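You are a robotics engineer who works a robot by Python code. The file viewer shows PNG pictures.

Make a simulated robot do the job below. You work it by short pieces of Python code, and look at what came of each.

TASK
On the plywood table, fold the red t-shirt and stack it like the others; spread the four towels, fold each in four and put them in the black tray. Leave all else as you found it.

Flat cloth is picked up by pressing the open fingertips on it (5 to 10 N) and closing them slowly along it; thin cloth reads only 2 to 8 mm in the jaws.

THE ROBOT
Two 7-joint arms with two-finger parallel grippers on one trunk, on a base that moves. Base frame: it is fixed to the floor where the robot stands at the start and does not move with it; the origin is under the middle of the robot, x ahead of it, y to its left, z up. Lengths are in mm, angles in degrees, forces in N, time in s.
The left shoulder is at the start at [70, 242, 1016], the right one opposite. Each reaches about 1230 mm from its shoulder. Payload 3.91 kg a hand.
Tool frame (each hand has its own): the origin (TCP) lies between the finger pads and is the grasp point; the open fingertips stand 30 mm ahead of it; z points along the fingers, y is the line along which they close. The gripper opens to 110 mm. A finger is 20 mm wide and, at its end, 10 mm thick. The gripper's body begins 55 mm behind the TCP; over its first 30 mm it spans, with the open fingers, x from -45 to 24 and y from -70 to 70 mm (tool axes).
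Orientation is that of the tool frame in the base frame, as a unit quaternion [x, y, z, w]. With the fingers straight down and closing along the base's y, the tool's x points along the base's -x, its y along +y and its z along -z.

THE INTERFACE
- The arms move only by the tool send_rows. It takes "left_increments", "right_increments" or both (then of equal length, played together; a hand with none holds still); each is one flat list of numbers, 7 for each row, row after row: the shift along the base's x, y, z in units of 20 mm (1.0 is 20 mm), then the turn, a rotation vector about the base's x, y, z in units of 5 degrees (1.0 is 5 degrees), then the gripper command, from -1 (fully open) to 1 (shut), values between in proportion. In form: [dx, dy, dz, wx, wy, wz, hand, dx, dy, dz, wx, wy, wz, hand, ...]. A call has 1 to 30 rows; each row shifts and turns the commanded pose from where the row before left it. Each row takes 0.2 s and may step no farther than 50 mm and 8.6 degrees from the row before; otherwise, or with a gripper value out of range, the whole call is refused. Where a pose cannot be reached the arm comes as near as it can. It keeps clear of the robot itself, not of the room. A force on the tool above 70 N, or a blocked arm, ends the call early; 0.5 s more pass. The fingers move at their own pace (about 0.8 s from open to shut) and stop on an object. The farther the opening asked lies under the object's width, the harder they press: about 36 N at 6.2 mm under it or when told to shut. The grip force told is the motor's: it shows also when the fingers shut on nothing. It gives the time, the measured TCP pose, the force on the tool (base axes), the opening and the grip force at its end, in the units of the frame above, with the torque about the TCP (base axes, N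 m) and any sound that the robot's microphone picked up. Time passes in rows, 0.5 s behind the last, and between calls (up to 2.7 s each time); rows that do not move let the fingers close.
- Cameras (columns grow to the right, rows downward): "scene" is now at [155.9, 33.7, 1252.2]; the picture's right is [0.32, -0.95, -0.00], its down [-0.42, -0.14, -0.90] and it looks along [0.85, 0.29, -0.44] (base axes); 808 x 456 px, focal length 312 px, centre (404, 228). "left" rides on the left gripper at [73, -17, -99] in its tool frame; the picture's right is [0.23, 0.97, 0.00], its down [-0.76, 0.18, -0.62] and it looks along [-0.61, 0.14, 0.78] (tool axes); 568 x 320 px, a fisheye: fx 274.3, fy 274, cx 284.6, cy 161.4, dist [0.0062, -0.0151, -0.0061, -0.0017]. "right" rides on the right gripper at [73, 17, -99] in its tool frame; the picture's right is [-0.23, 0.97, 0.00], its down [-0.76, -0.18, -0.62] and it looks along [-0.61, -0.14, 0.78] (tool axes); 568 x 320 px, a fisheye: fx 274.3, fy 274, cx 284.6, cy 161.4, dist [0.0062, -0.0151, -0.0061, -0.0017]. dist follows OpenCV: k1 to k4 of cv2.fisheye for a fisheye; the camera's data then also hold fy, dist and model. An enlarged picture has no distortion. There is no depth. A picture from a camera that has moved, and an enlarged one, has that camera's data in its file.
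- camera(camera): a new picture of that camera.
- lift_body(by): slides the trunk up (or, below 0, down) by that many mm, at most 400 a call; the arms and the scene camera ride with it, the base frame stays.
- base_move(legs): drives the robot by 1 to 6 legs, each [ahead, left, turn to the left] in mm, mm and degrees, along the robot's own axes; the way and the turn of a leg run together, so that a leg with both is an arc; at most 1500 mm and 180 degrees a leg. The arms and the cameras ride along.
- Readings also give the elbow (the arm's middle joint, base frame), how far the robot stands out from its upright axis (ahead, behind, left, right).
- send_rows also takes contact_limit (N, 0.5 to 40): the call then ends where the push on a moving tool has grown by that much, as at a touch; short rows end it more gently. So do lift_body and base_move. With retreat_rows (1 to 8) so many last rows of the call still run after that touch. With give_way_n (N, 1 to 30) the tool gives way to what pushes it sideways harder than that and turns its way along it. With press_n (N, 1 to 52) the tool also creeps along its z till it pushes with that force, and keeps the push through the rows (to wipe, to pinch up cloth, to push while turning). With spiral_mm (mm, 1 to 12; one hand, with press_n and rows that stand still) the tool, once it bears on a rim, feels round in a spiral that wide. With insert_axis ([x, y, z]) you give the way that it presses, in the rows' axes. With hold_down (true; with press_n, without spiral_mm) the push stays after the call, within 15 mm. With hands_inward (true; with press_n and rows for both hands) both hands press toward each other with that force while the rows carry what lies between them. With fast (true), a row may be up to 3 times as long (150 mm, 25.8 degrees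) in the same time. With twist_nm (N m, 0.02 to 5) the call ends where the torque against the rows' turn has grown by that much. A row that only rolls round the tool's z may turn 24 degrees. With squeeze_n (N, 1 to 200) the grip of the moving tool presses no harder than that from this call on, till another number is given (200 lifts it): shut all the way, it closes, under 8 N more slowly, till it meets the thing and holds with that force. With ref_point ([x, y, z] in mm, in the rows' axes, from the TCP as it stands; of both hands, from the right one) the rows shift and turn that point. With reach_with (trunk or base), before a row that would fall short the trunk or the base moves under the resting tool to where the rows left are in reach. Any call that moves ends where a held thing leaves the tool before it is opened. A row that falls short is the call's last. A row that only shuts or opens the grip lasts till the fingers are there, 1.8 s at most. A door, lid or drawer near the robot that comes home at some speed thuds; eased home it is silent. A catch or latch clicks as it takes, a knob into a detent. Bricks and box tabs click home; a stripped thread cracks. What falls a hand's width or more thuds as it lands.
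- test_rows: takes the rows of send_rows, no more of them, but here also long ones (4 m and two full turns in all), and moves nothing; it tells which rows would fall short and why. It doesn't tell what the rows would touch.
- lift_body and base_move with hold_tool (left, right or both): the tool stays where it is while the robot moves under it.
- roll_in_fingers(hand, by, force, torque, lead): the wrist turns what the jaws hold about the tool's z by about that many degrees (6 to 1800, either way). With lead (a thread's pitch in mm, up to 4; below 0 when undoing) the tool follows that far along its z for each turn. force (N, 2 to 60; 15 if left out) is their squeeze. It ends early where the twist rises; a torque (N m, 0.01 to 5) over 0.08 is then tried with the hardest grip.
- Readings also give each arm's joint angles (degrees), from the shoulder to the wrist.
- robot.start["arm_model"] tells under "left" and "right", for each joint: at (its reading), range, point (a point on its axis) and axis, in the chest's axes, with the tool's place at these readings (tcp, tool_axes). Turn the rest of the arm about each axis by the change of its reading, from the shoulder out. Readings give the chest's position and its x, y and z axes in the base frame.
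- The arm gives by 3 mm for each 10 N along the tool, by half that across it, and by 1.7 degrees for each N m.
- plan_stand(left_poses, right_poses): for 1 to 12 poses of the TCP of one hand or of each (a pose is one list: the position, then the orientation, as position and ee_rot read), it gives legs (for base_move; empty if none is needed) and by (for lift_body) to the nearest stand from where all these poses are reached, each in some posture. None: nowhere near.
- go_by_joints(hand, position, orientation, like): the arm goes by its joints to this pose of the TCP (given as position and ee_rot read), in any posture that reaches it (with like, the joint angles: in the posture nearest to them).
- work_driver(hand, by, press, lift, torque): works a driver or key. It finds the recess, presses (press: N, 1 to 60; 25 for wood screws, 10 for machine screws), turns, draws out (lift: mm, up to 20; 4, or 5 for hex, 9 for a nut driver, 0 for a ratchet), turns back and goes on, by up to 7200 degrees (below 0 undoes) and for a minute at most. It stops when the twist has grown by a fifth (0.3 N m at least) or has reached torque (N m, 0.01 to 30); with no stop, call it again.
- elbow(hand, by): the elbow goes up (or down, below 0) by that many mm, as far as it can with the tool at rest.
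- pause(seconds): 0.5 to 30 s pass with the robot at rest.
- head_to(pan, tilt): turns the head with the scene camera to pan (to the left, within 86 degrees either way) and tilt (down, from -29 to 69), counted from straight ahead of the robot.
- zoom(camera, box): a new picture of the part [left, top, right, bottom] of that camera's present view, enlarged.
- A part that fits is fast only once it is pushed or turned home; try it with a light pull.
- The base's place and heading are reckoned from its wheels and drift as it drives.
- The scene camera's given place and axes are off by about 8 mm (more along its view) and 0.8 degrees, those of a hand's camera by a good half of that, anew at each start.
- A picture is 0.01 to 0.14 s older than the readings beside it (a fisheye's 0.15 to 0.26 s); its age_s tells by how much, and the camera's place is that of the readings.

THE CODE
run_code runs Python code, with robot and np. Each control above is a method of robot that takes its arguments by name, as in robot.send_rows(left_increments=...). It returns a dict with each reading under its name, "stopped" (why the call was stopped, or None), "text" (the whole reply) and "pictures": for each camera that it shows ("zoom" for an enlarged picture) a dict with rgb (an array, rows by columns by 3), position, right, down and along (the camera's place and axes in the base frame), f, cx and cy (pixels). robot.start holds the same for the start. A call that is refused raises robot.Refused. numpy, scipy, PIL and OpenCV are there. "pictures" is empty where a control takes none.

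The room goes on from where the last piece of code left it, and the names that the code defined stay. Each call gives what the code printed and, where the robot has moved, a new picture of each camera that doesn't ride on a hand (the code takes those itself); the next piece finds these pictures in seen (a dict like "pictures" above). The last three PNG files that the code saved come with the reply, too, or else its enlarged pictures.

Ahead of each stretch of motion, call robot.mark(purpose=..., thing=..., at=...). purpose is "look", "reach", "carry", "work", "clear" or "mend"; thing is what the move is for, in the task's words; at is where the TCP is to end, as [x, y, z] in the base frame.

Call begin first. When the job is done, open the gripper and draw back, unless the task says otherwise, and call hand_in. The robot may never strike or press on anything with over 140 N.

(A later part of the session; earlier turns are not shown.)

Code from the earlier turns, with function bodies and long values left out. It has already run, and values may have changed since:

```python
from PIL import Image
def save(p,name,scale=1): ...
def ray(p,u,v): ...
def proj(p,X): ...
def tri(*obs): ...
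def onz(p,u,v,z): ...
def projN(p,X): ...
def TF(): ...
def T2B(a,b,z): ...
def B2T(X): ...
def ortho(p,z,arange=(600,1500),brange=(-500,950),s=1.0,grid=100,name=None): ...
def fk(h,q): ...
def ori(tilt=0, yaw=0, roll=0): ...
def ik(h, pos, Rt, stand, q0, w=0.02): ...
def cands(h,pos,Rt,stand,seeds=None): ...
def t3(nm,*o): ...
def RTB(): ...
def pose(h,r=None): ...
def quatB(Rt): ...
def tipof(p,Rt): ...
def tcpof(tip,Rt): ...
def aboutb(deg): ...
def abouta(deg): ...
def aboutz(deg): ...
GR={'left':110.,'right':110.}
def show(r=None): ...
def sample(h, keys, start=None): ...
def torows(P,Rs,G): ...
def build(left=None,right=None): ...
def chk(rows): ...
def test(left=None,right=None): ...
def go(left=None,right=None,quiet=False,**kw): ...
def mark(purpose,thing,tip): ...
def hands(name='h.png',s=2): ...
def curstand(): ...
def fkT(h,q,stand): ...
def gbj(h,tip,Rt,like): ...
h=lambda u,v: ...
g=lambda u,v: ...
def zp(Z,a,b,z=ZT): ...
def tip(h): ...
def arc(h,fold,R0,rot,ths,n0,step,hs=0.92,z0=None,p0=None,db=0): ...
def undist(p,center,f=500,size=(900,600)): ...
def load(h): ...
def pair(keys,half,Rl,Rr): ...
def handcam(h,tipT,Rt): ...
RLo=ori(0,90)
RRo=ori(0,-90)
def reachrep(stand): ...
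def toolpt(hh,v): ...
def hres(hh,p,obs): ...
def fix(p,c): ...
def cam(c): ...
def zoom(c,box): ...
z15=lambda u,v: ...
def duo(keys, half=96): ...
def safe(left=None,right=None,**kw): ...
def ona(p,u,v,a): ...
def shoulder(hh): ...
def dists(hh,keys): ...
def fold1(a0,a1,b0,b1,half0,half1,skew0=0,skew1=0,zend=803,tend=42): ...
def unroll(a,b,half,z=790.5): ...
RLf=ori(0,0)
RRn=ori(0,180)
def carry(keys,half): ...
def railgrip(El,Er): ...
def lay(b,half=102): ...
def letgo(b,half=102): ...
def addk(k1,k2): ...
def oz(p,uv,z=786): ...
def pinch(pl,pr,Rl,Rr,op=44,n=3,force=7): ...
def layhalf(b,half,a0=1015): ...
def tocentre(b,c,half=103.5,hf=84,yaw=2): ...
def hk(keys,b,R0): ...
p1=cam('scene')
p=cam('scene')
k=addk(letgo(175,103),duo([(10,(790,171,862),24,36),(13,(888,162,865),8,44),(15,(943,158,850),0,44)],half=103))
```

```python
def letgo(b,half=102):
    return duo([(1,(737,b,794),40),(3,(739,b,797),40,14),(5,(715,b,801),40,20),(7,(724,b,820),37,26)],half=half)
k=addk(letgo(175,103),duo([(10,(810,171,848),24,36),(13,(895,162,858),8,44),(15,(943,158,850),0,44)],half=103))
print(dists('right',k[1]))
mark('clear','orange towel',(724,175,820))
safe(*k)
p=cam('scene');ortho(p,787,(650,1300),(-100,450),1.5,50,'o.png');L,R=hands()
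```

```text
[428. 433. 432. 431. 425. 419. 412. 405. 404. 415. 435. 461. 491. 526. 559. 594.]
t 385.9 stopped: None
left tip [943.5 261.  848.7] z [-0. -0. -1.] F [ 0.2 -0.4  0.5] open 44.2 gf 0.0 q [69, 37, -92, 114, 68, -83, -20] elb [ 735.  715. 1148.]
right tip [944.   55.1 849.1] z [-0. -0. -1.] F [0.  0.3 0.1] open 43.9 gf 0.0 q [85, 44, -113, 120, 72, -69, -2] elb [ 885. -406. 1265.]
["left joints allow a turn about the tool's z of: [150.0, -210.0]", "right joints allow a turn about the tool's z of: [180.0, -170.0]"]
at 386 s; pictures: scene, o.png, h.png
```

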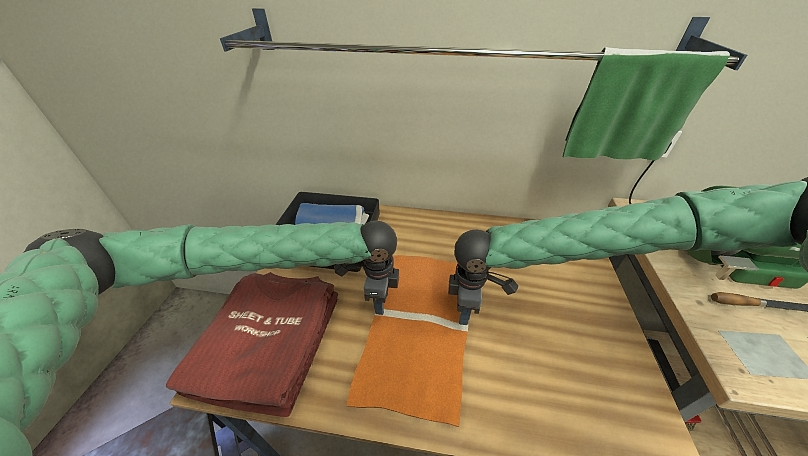

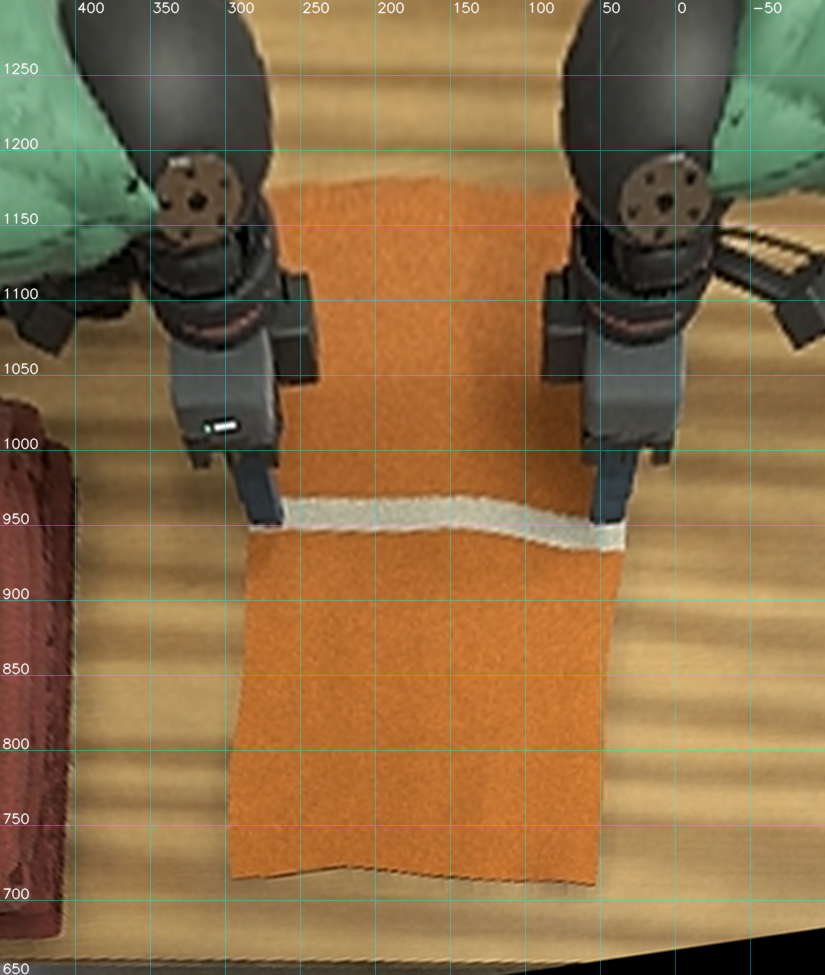

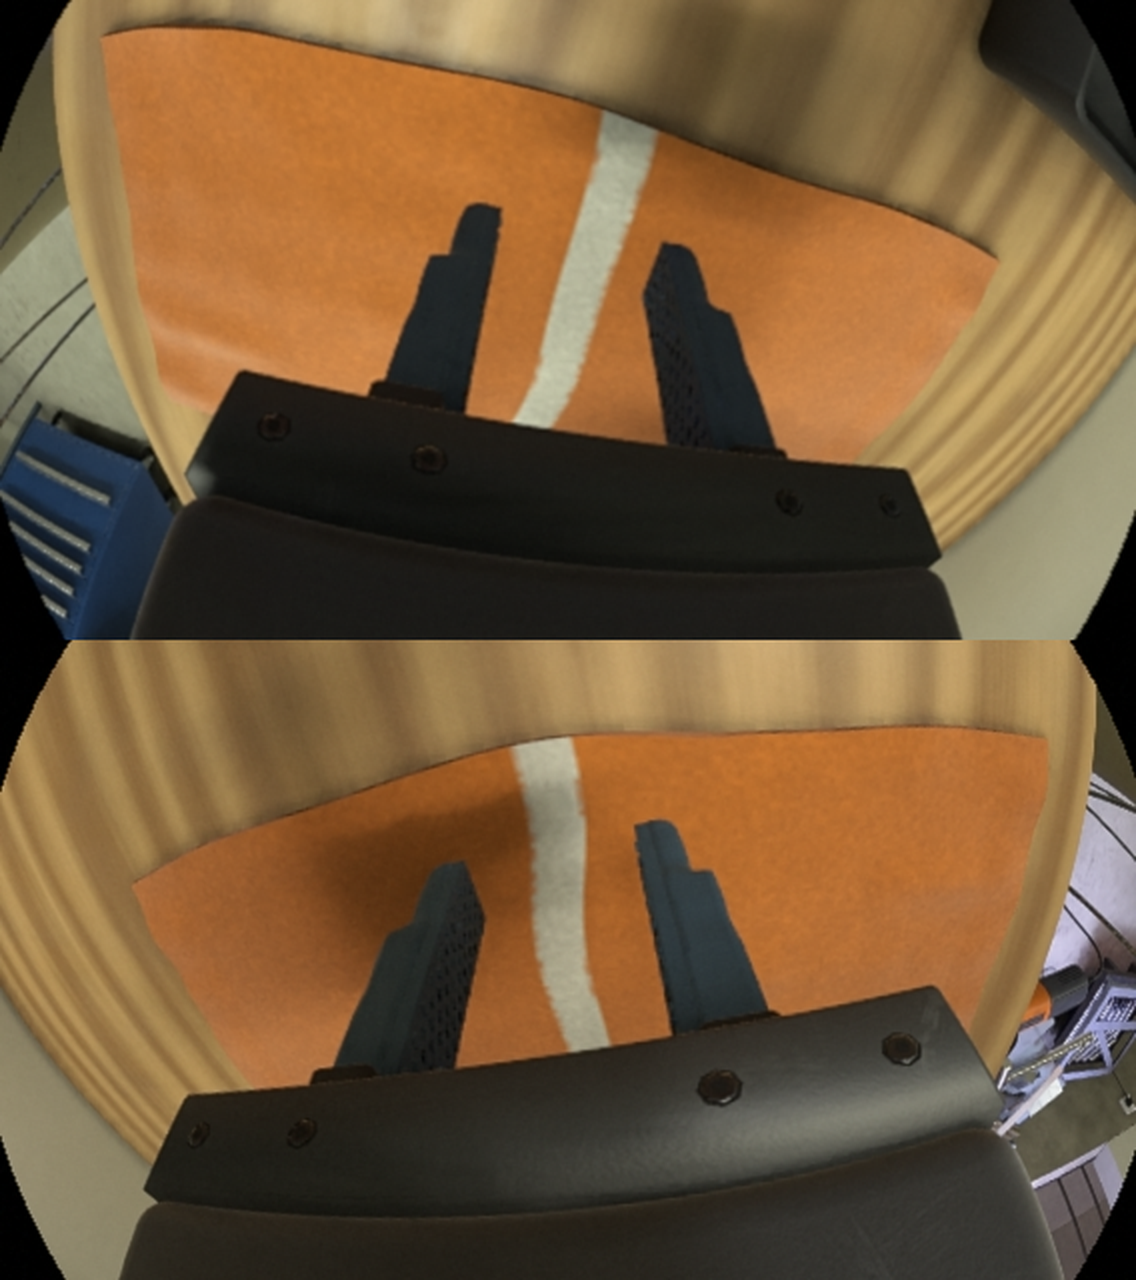

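```python
zz=787
ln,lf,ls=oz(L,h(102,36),zz),oz(L,h(999,261),zz),oz(L,h(602,110),zz)
rn,rf,rs=oz(R,g(1048,740),zz),oz(R,g(133,884),zz),oz(R,g(572,736),zz)
print(ln,lf,ls,(ln+lf)/2);print(rn,rf,rs,(rn+rf)/2)
pl=((ln[0]+lf[0])/4+ls[0]/2+4,ls[1]-20,786);pr=((rn[0]+rf[0])/4+rs[0]/2+4,rs[1]+20,786);print(pl,pr)
mark('reach','orange towel',((pl[0]+pr[0])/2,158,784))
pinch(pl,pr,RLo,RRo)
L,R=hands()
```

```text
[727.6 296.2] [1162.9  277.4] [947.8 284.2] [945.25 286.8 ]
[712.9  55.6] [1161.    33.3] [933.2  34.3] [936.95  44.45]
(np.float64(950.525), np.float64(264.2), 786) (np.float64(939.075), np.float64(54.3), 786)
t 388.4 stopped: None
left tip [950.4 264.2 783.8] z [-0.    0.01 -1.  ] F [-0.3  2.2  7. ] open 44.2 gf 0.0 q [65, 35, -94, 109, 64, -80, -22] elb [ 731.  703. 1118.]
right tip [938.   54.3 784.2] z [-0.   -0.01 -1.  ] F [ 0.3 -1.   4.5] open 43.9 gf 0.1 q [80, 42, -115, 117, 67, -66, -1] elb [ 887. -394. 1230.]
["left joints allow a turn about the tool's z of: [160.0, -230.0]", "right joints allow a turn about the tool's z of: [180.0, -180.0]"]
t 395.9 stopped: None
left tip [950.6 264.2 783.8] z [ 0. -0. -1.] F [-0.3 -1.3  6.7] open 6.2 gf 7.6 q [65, 36, -94, 109, 64, -79, -22] elb [ 730.  705. 1117.]
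right tip [938.3  54.3 783.9] z [ 0.01 -0.01 -1.  ] F [-1.3  0.3  6.8] open 6.5 gf 5.5 q [80, 42, -115, 117, 67, -66, -1] elb [ 887. -394. 1229.]
["left joints allow a turn about the tool's z of: [160.0, -230.0]", "right joints allow a turn about the tool's z of: [180.0, -180.0]"]
at 396 s; pictures: scene, h.png
```

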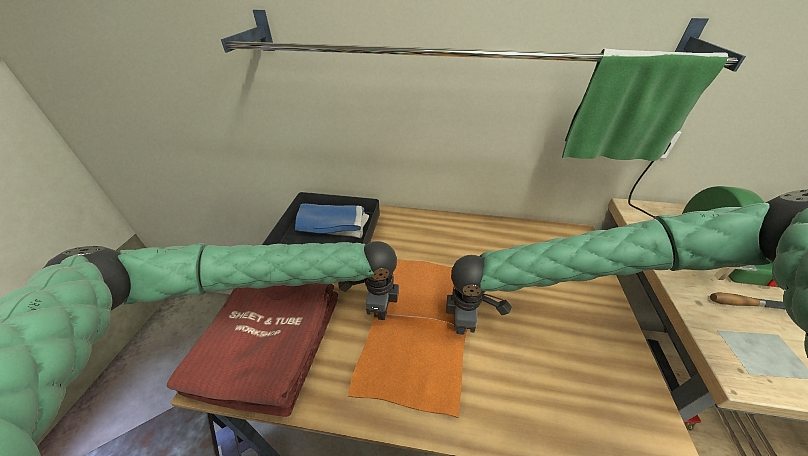

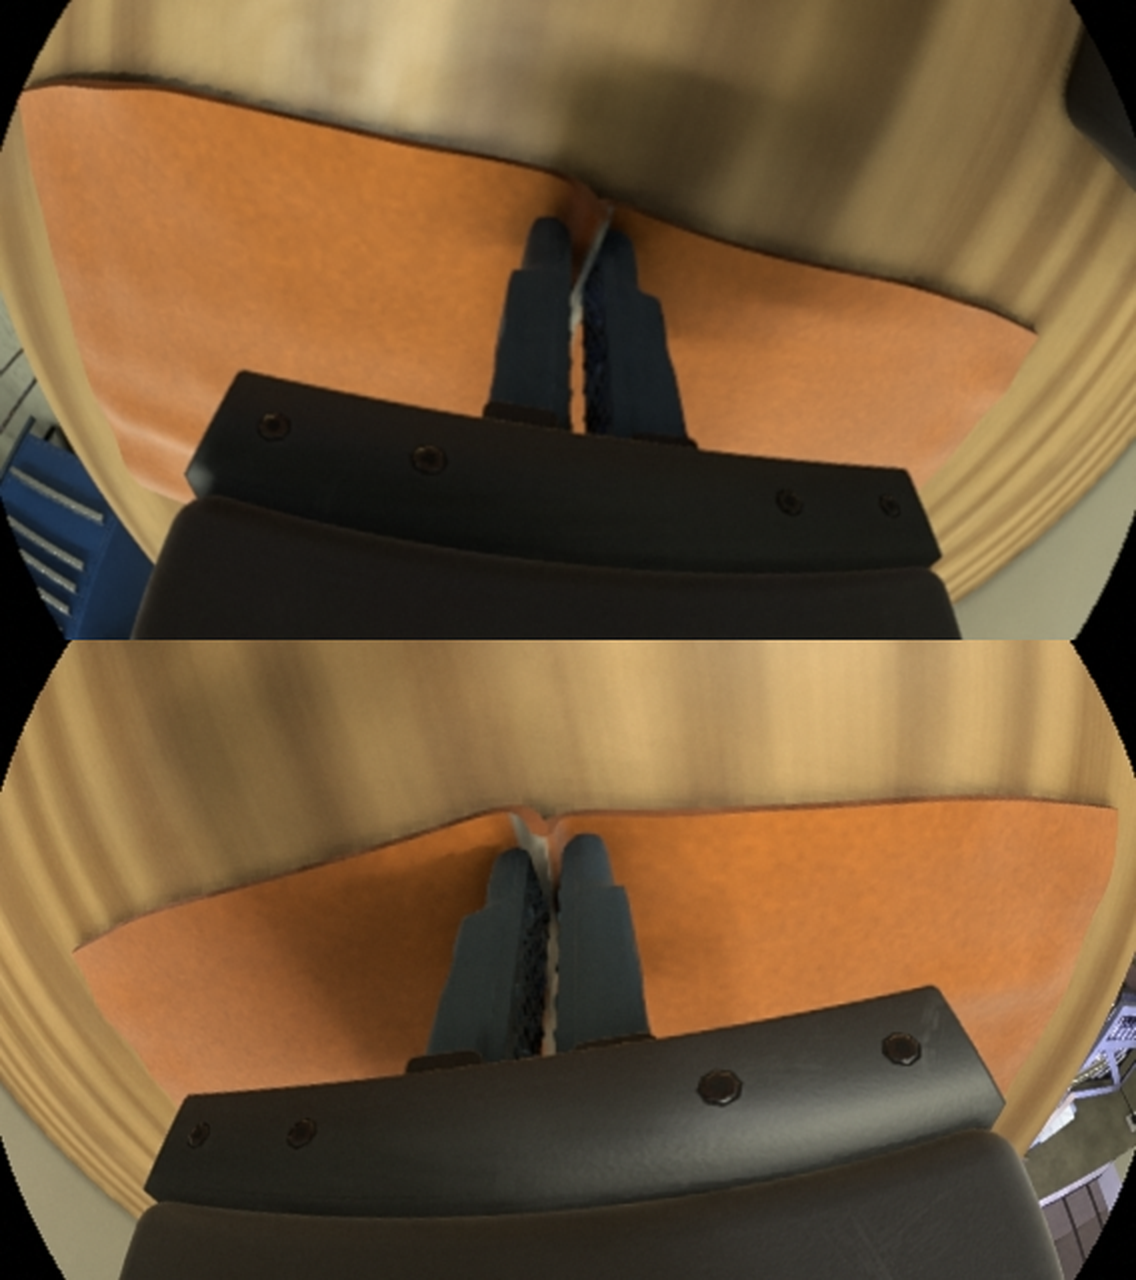

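```python
k=duo([(4,(955,162,865),2),(8,(990,169,975),8),(11,(1015,172,1022),12)],half=105)
k=([(1,tip('left')+[0,0,4],RLo)]+k[0],[(1,tip('right')+[0,0,4],RRo)]+k[1])
mark('work','orange towel',(770,172,799))
r=safe(*k)
z=zoom('scene',[330,170,510,330]); save(z,'z.png')
if not r['stopped'] and min(r['left_opening'],r['right_opening'])>2.5:
    safe(*layhalf(172,105))
    p=cam('scene');ortho(p,790,(650,1100),(-50,400),2,50,'o.png');L,R=hands()
```

```text
t 398.6 stopped: None
left tip [1014.3  276.7 1019.2] z [ 0.2   0.   -0.98] F [-0.  -0.4 -0.1] open 5.7 gf 5.8 q [79, 38, -85, 117, 70, -88, -20] elb [ 749.  730. 1230.]
right tip [1014.8   66.4 1018.9] z [ 0.2  -0.   -0.98] F [-0.3  0.7 -0.3] open 6.0 gf 3.7 q [97, 46, -107, 123, 75, -77, -2] elb [ 880. -416. 1352.]
["left joints allow a turn about the tool's z of: [150.0, -210.0]", "right joints allow a turn about the tool's z of: [180.0, -170.0]"]
t 403.3 stopped: None
left tip [770.1 277.5 799. ] z [ 0.64 -0.   -0.76] F [ 0.   0.  -0.1] open 5.7 gf 5.7 q [53, 46, -108, 138, -2, -86, 7] elb [ 616.  768. 1062.]
right tip [769.7  68.3 799.9] z [ 0.64  0.01 -0.76] F [0.6 1.5 0.6] open 6.0 gf 3.9 q [70, 33, -130, 139, 8, -100, 40] elb [ 898. -319. 1132.]
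["left joints allow a turn about the tool's z of: [210.0, -260.0]", "right joints allow a turn about the tool's z of: [230.0, -230.0]"]
at 403 s; pictures: scene, z.png, o.png, h.png
```

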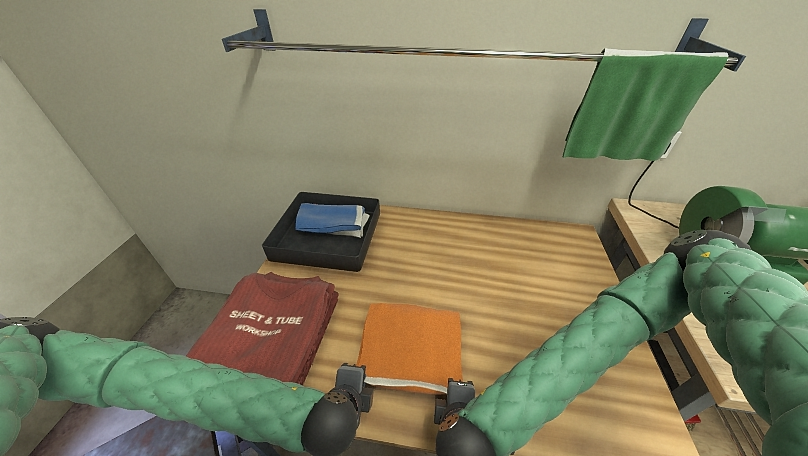

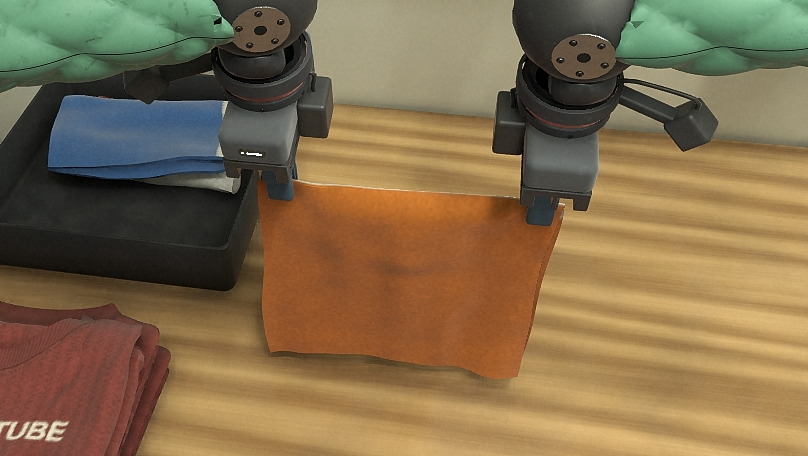

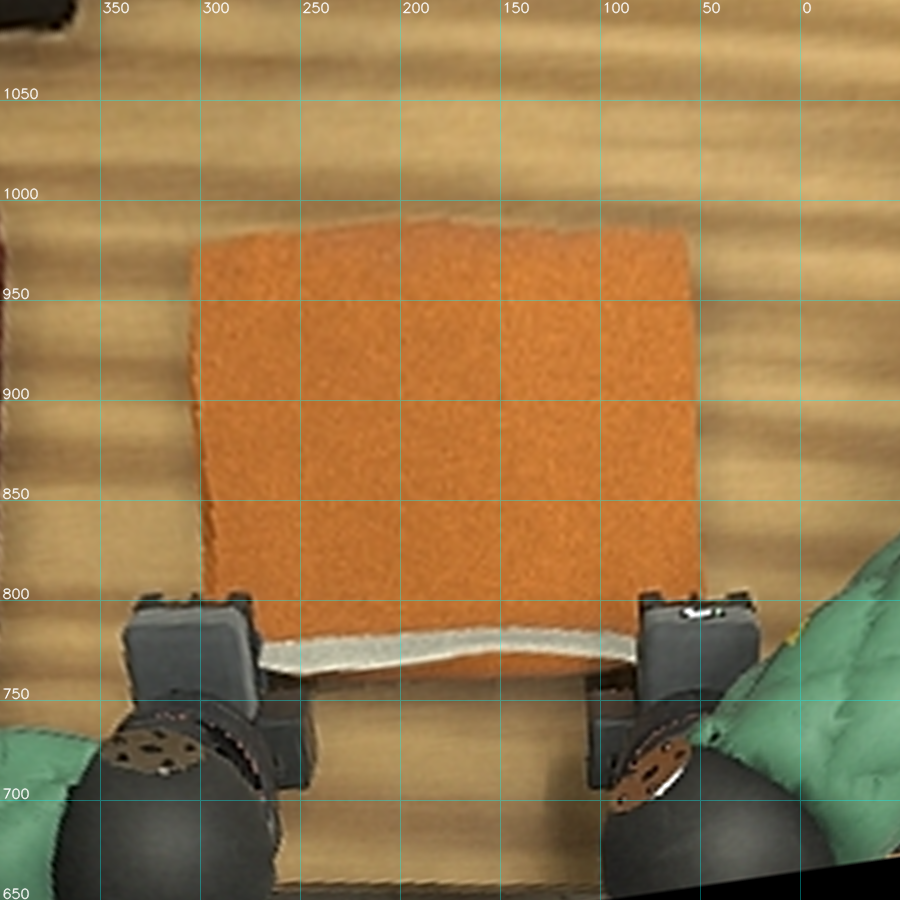

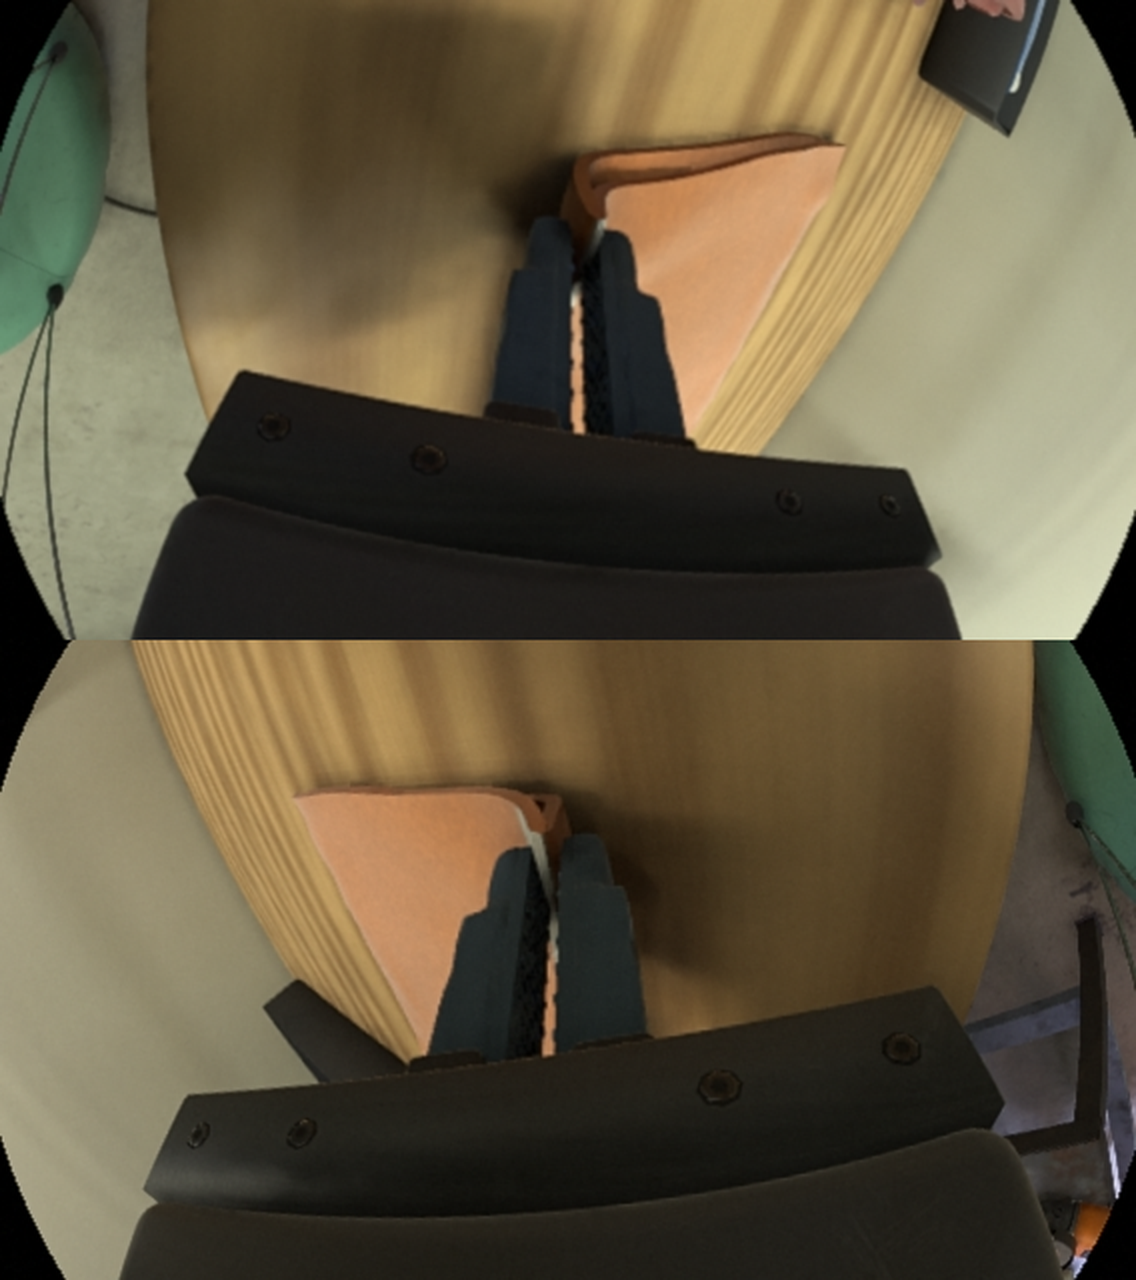

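```python
def farcorners():
    zl=zoom('left',[375,50,435,100]);zr=zoom('right',[135,55,195,105])
    a=np.asarray(zl['rgb']).astype(float);b=np.asarray(zr['rgb']).astype(float);n=min(len(a),len(b))
    Image.fromarray((255*(np.hstack([a[:n],b[:n]])/255)**1.3).astype(np.uint8)).save('zz.png');return zl,zr
zl,zr=farcorners()
```

```text
at 403 s; pictures: zz.png
```

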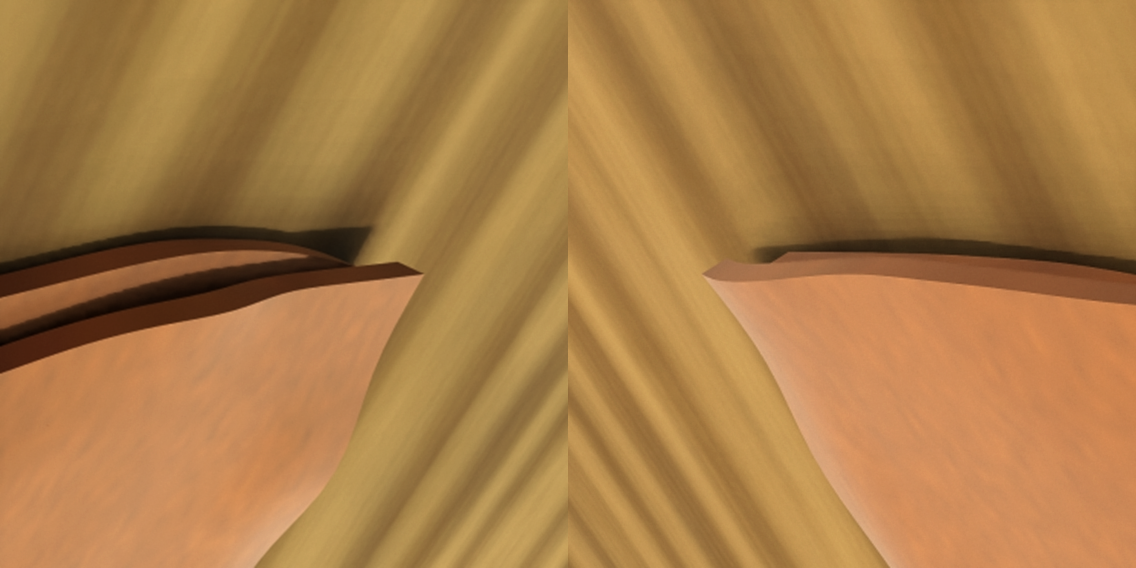

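```python
k=tocentre(172,(868,183),half=105)
mark('reach','orange towel',(868,183,845))
safe(*k)
p=cam('scene');ortho(p,790,(650,1100),(-50,400),2,50,'o.png');L,R=hands()
```

```text
t 407.4 stopped: None
left tip [952.  184.4 844.3] z [ 0. -0. -1.] F [ 0.1 -0.   0.4] open 54.1 gf 0.2 q [80, 27, -106, 110, 73, -74, -100] elb [ 812.  645. 1220.]
right tip [785.  178.8 844. ] z [-0. -0. -1.] F [-0.   0.5  0.1] open 54.1 gf 0.1 q [58, 32, -91, 129, 58, -93, 102] elb [ 867. -314. 1063.]
["left joints allow a turn about the tool's z of: [70.0, -300.0]", "right joints allow a turn about the tool's z of: [90.0, -300.0]"]
at 407 s; pictures: scene, o.png, h.png
```

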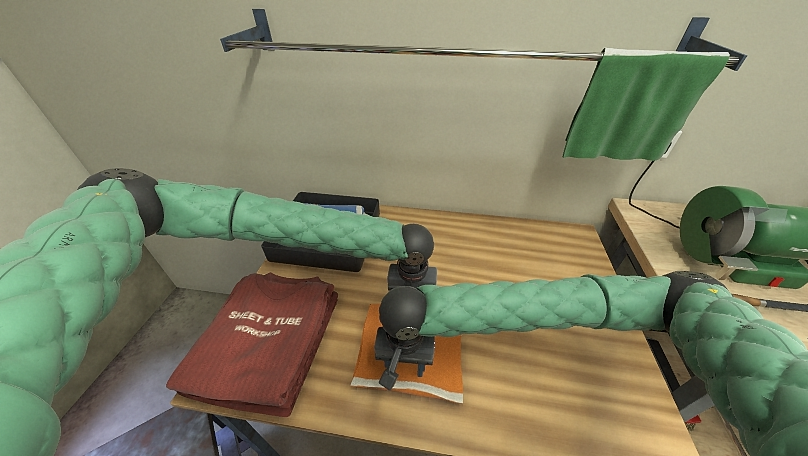

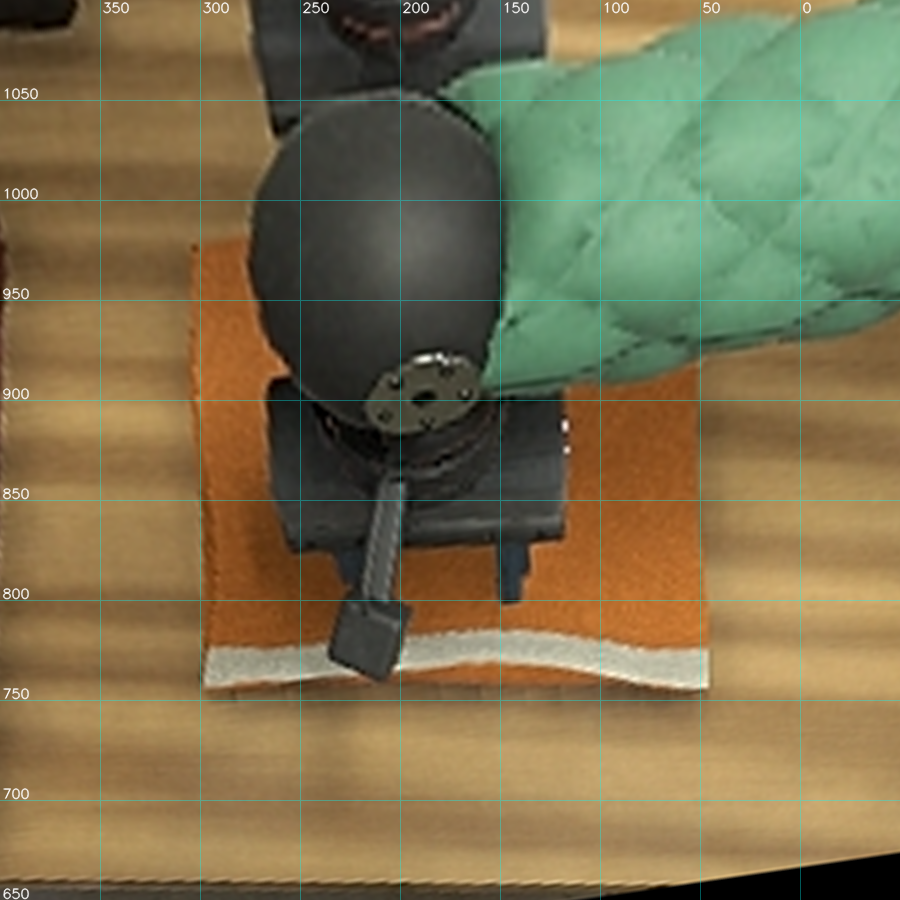

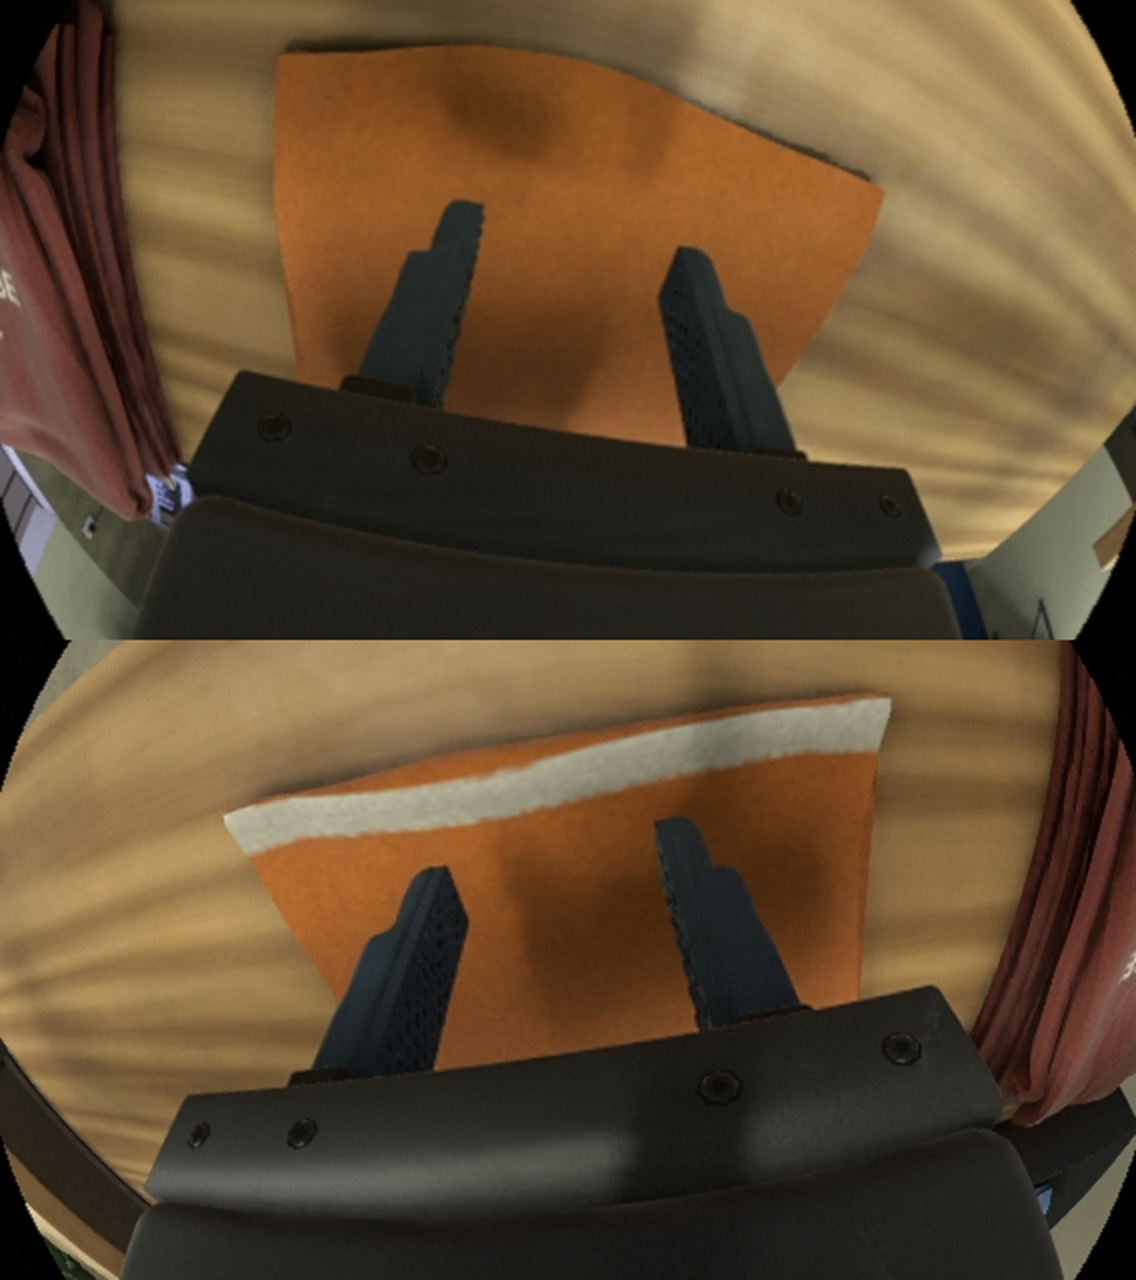

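```python
fl,fr,nl,nr=oz(L,h(279,55),791),oz(L,h(884,192),791),oz(R,g(890,698),796),oz(R,g(223,817),796)
print(fl,fr,nl,nr,(fl+fr)/2,(nl+nr)/2)
bl=(fl[1]+fr[1])/2+6;br=(nl[1]+nr[1])/2+4
def pinch2(pl,pr,Rl,Rr,op=56,force=8):
    go([(3,pl,Rl,op)],[(3,pr,Rr,op)],quiet=True)
    go([(4,None)],[(4,None)],press_n=force)
    r=go([(8,None,None,0),(10,None)],[(8,None,None,0),(10,None)],press_n=force)
    if r['stopped']:
        for hh in GR: GR[hh]=r[hh+'_opening']
        go([(1,None),(5,None,None,0),(7,None)],[(1,None),(5,None,None,0),(7,None)],press_n=force)
mark('reach','orange towel',(868,(bl+br)/2,788))
pinch2((951,bl,789),(786,br,790),aboutz(2)@RLf,aboutz(2)@RRn)
L,R=hands()
```

```text
[975.7 299.4] [981.4  65.5] [757.1 302.6] [754.7  48.9] [978.55 182.45] [755.9  175.75]
t 409.6 stopped: None
left tip [950.7 188.8 786.9] z [-0.  0. -1.] F [-0.7  0.9  7.2] open 54.1 gf 0.0 q [77, 26, -109, 107, 70, -70, -100] elb [ 810.  637. 1191.]
right tip [785.7 179.9 788.6] z [ 0.  0. -1.] F [1.1 0.1 7.4] open 53.8 gf 0.0 q [56, 32, -94, 125, 53, -89, 101] elb [ 854. -315. 1043.]
["left joints allow a turn about the tool's z of: [70.0, -310.0]", "right joints allow a turn about the tool's z of: [100.0, -300.0]"]
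t 412.7 stopped: None
left tip [950.7 188.8 786.6] z [-0.01  0.   -1.  ] F [-1.  -1.8  7. ] open 10.4 gf 35.0 q [77, 26, -109, 107, 70, -70, -100] elb [ 810.  637. 1190.]
right tip [785.8 179.9 787.6] z [ 0. -0. -1.] F [2.2 0.8 8.7] open 12.5 gf 26.1 q [55, 32, -94, 125, 53, -89, 100] elb [ 854. -315. 1042.]
["left joints allow a turn about the tool's z of: [70.0, -310.0]", "right joints allow a turn about the tool's z of: [100.0, -300.0]"]
at 413 s; pictures: scene, h.png
```

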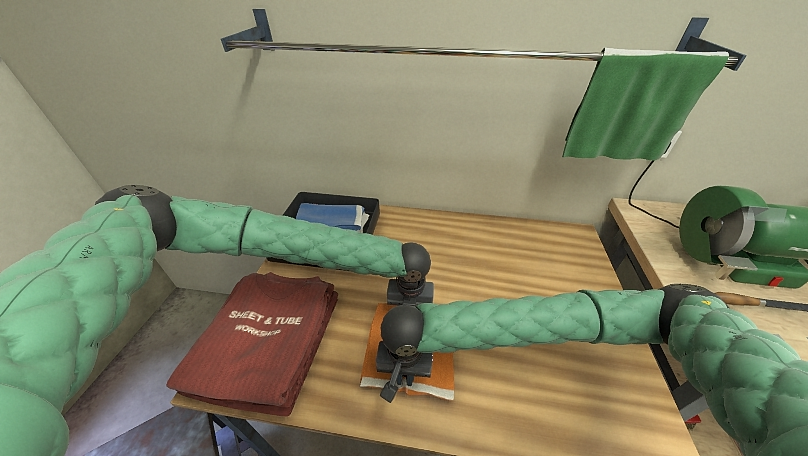

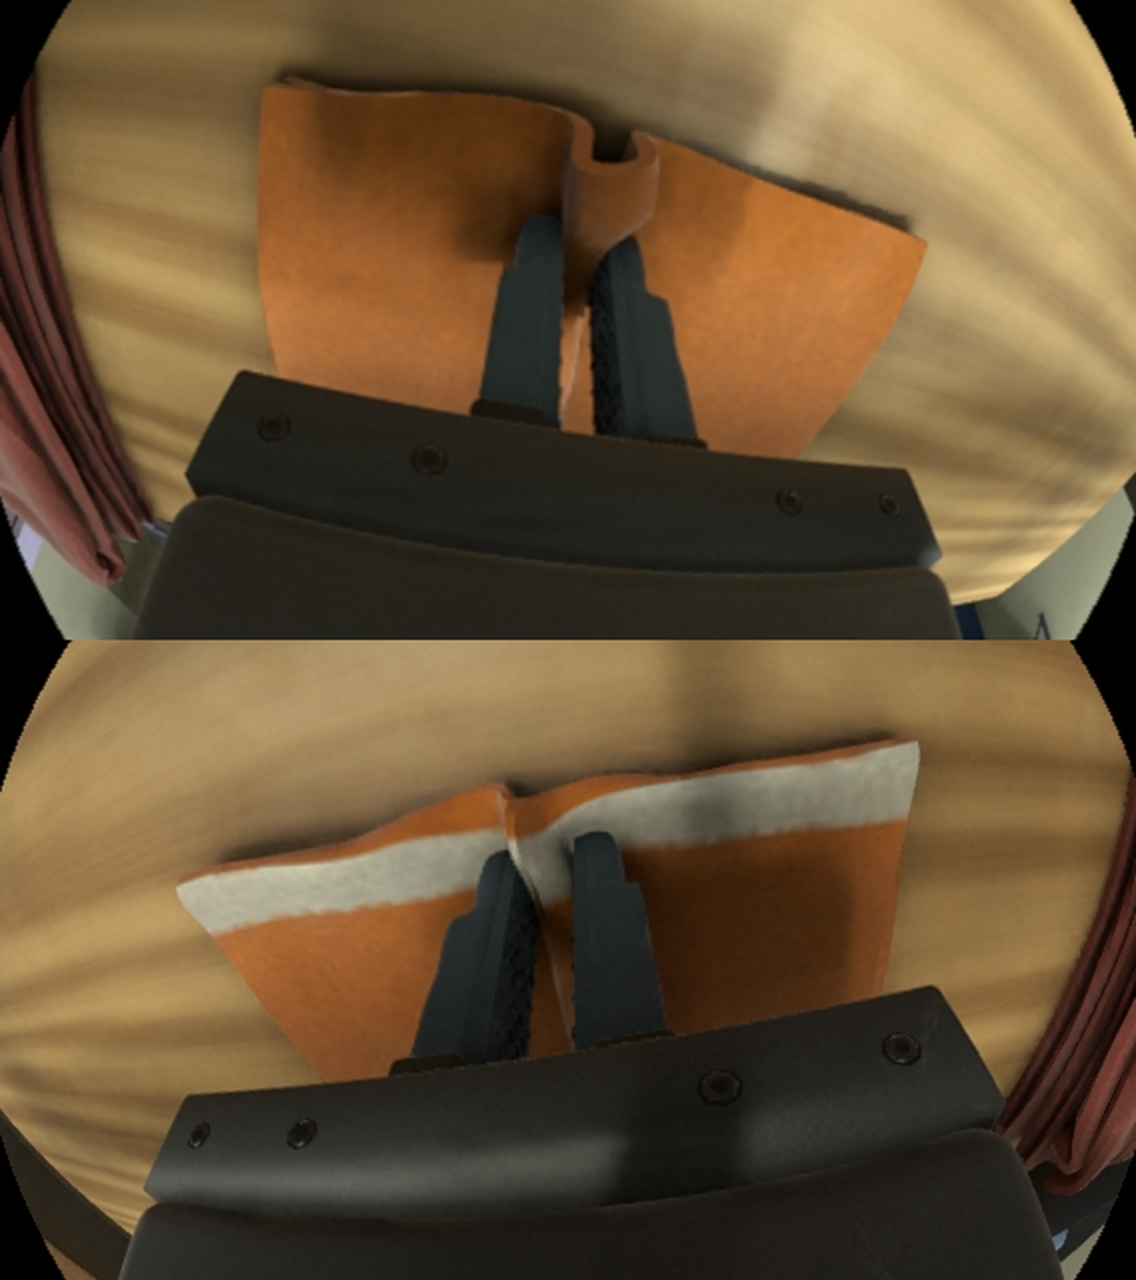

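```python
a_,b_,c_,d_=oz(L,h(264,87),792),oz(L,h(927,243),792),oz(R,g(918,743),796),oz(R,g(177,889),796)
print('far legs +b,-b',a_[1]-188.8,188.8-b_[1],'near',c_[1]-180,180-d_[1])
c=(tip('left')+tip('right'))/2;e=tip('left')-tip('right');yw=np.degrees(np.arctan2(e[1],e[0]));hf=np.linalg.norm(e[:2])/2;print(c,yw,hf)
k=carry([(2,(c[0],c[1],800),yw,0),(7,(c[0]+4,c[1]+4,935),yw,0),(11,(930,250,990),28,3),(16,(1010,380,1000),62,6),(20,(1060,490,992),86,8),(22,(1068,511,985),90,8)],hf)
print(dists('left',k[0]),dists('right',k[1]))
mark('carry','orange towel',(1068,511,985))
safe(*k)
L,R=hands();z=zoom('scene',[225,180,385,300]); save(z,'z.png')
```

```text
far legs +b,-b 89.80000000000001 96.4 near 99.80000000000001 113.2
[868.29 184.33 787.1 ] 3.095721243208673 82.5621089069972
[688. 685. 681. 673. 662. 651. 642. 637. 633. 633. 637. 642. 647. 653. 661. 669. 677. 686. 696. 706. 713. 719. 722.] [554. 552. 548. 539. 526. 512. 501. 494. 495. 505. 521. 539. 560. 587. 616. 646. 675. 708. 743. 776. 798. 813. 823.]
t 418.2 stopped: None
left tip [1067.6  594.6  981.6] z [ 0.14  0.   -0.99] F [-0.1 -2.6  0.1] open 8.6 gf 28.5 q [87, 59, -98, 102, 81, -74, -53] elb [ 605.  846. 1295.]
right tip [1066.7  428.5  982.1] z [ 0.13  0.   -0.99] F [0.3 3.1 0. ] open 11.2 gf 22.3 q [81, 8, -90, 86, 73, -88, -3] elb [ 963.  -75. 1229.]
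["left joints allow a turn about the tool's z of: [110.0, -230.0]", "right joints allow a turn about the tool's z of: [190.0, -170.0]"]
at 418 s; pictures: scene, h.png, z.png
```

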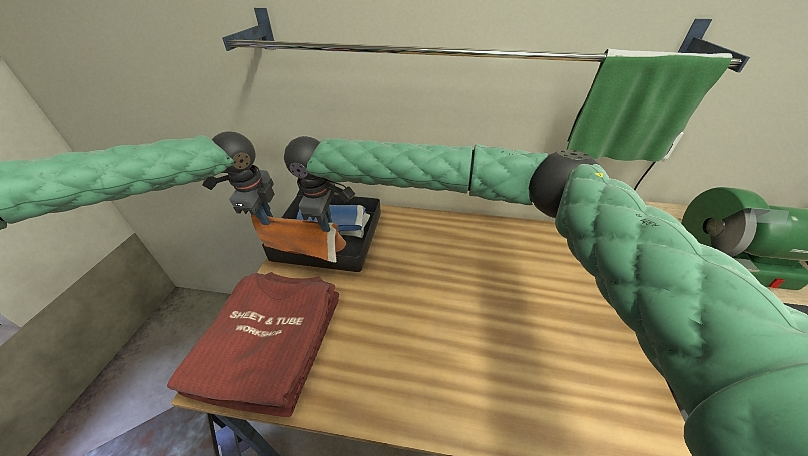

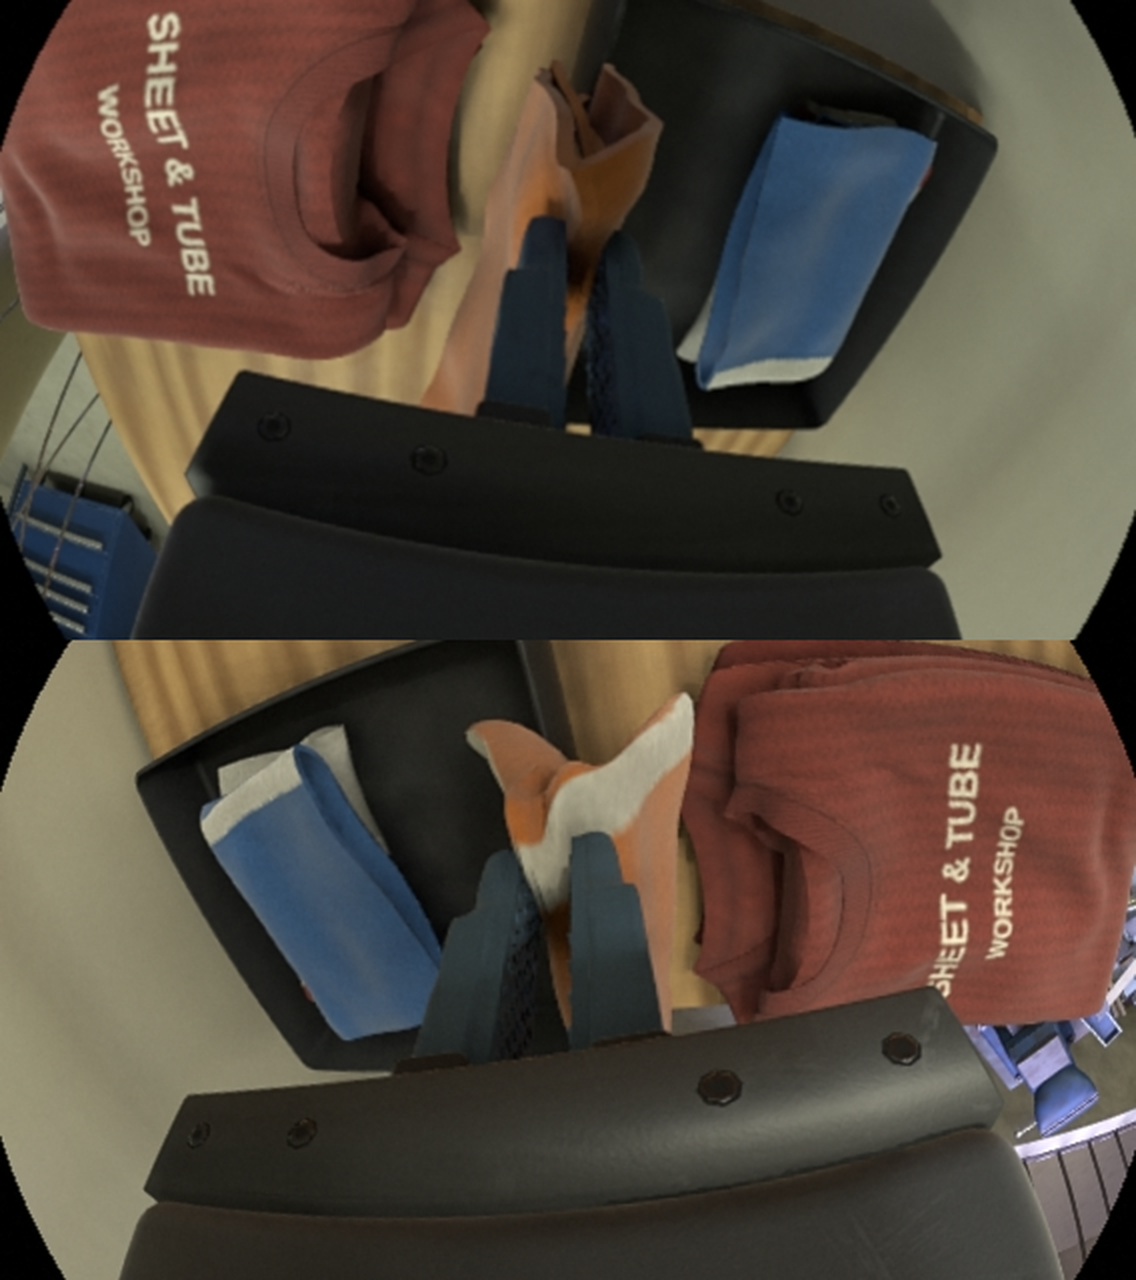

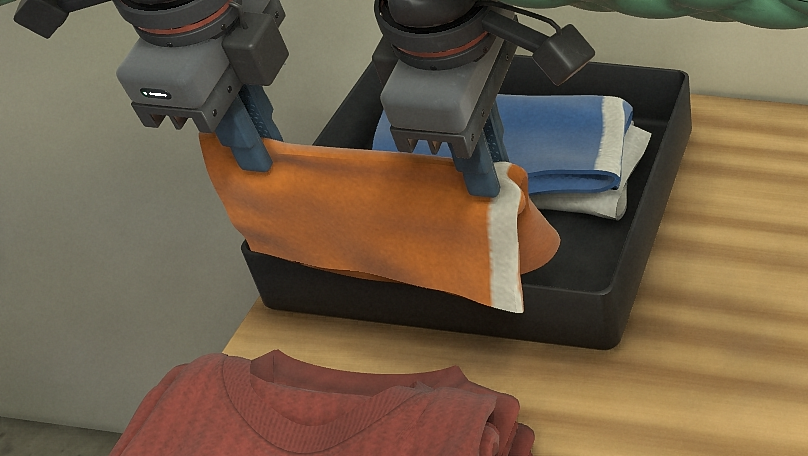

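```python
t3('far-right',(z,559,236),(R,*g(469,734)))
t3('near-right',(z,523,312),(R,*g(684,693)))
t3('near-left',(z,250,250),(L,*h(536,82)))
t3('white fold R',(z,617,218),(R,*g(343,727)),(L,*h(678,353)))
t3('blue stripe R',(z,620,175),(R,*g(296,746)),(L,*h(706,390)))
print('blue top L',oz(L,h(781,118),820),'blue mid edge',oz(L,h(722,240),818),oz(R,g(400,875),818))
for uv in [(1,1)]:
    for b in (420,500,600):
        pass
```

```text
far-right [1116.  407.  881.] [0.6, 0.6]
near-right [1023.  404.  895.] [0.2, 0.2]
near-left [1055.  621.  898.] [4.5, 4.5]
white fold R [1232.  397.  794.] [0.6, 0.3, 0.6]
blue stripe R [1246.  394.  832.] [1.4, 1.6, 0.4]
blue top L [1215.5  611.8] blue mid edge [1210.6  520.5] [1219.3  501.2]
at 418 s; pictures: none, as the robot has not moved
```

```python
kl=hk([(2,1064,950,6),(4,1068,923,4),(6,1100,920,4),(8,1148,903,4),(10,1190,876,5),(12,1216,853,6),(13,1223,845,6)],593,RLo)
kr=hk([(2,1044,955,6),(4,1044,927,4),(6,1090,925,4),(8,1146,906,4),(10,1190,878,5),(12,1218,855,6),(13,1226,847,6)],429.5,RRo)
mark('carry','orange towel',(1224,511,846))
safe(kl,kr)
L,R=hands();z=zoom('scene',[250,175,390,280]); save(z,'z.png')
```

```text
t 422.1 stopped: None
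left tip [1223.1  592.8  846.1] z [ 0.1  -0.   -0.99] F [ 0.  -0.5  0.4] open 8.3 gf 28.1 q [79, 40, -98, 71, 84, -67, -66] elb [ 736.  742. 1226.]
right tip [1226.2  429.3  846.3] z [ 0.11 -0.01 -0.99] F [0.1 0.7 0.3] open 11.2 gf 22.1 q [75, -1, -92, 53, 72, -77, -25] elb [ 938.    2. 1172.]
["left joints allow a turn about the tool's z of: [100.0, -240.0]", "right joints allow a turn about the tool's z of: [220.0, -140.0]"]
at 422 s; pictures: scene, h.png, z.png
```

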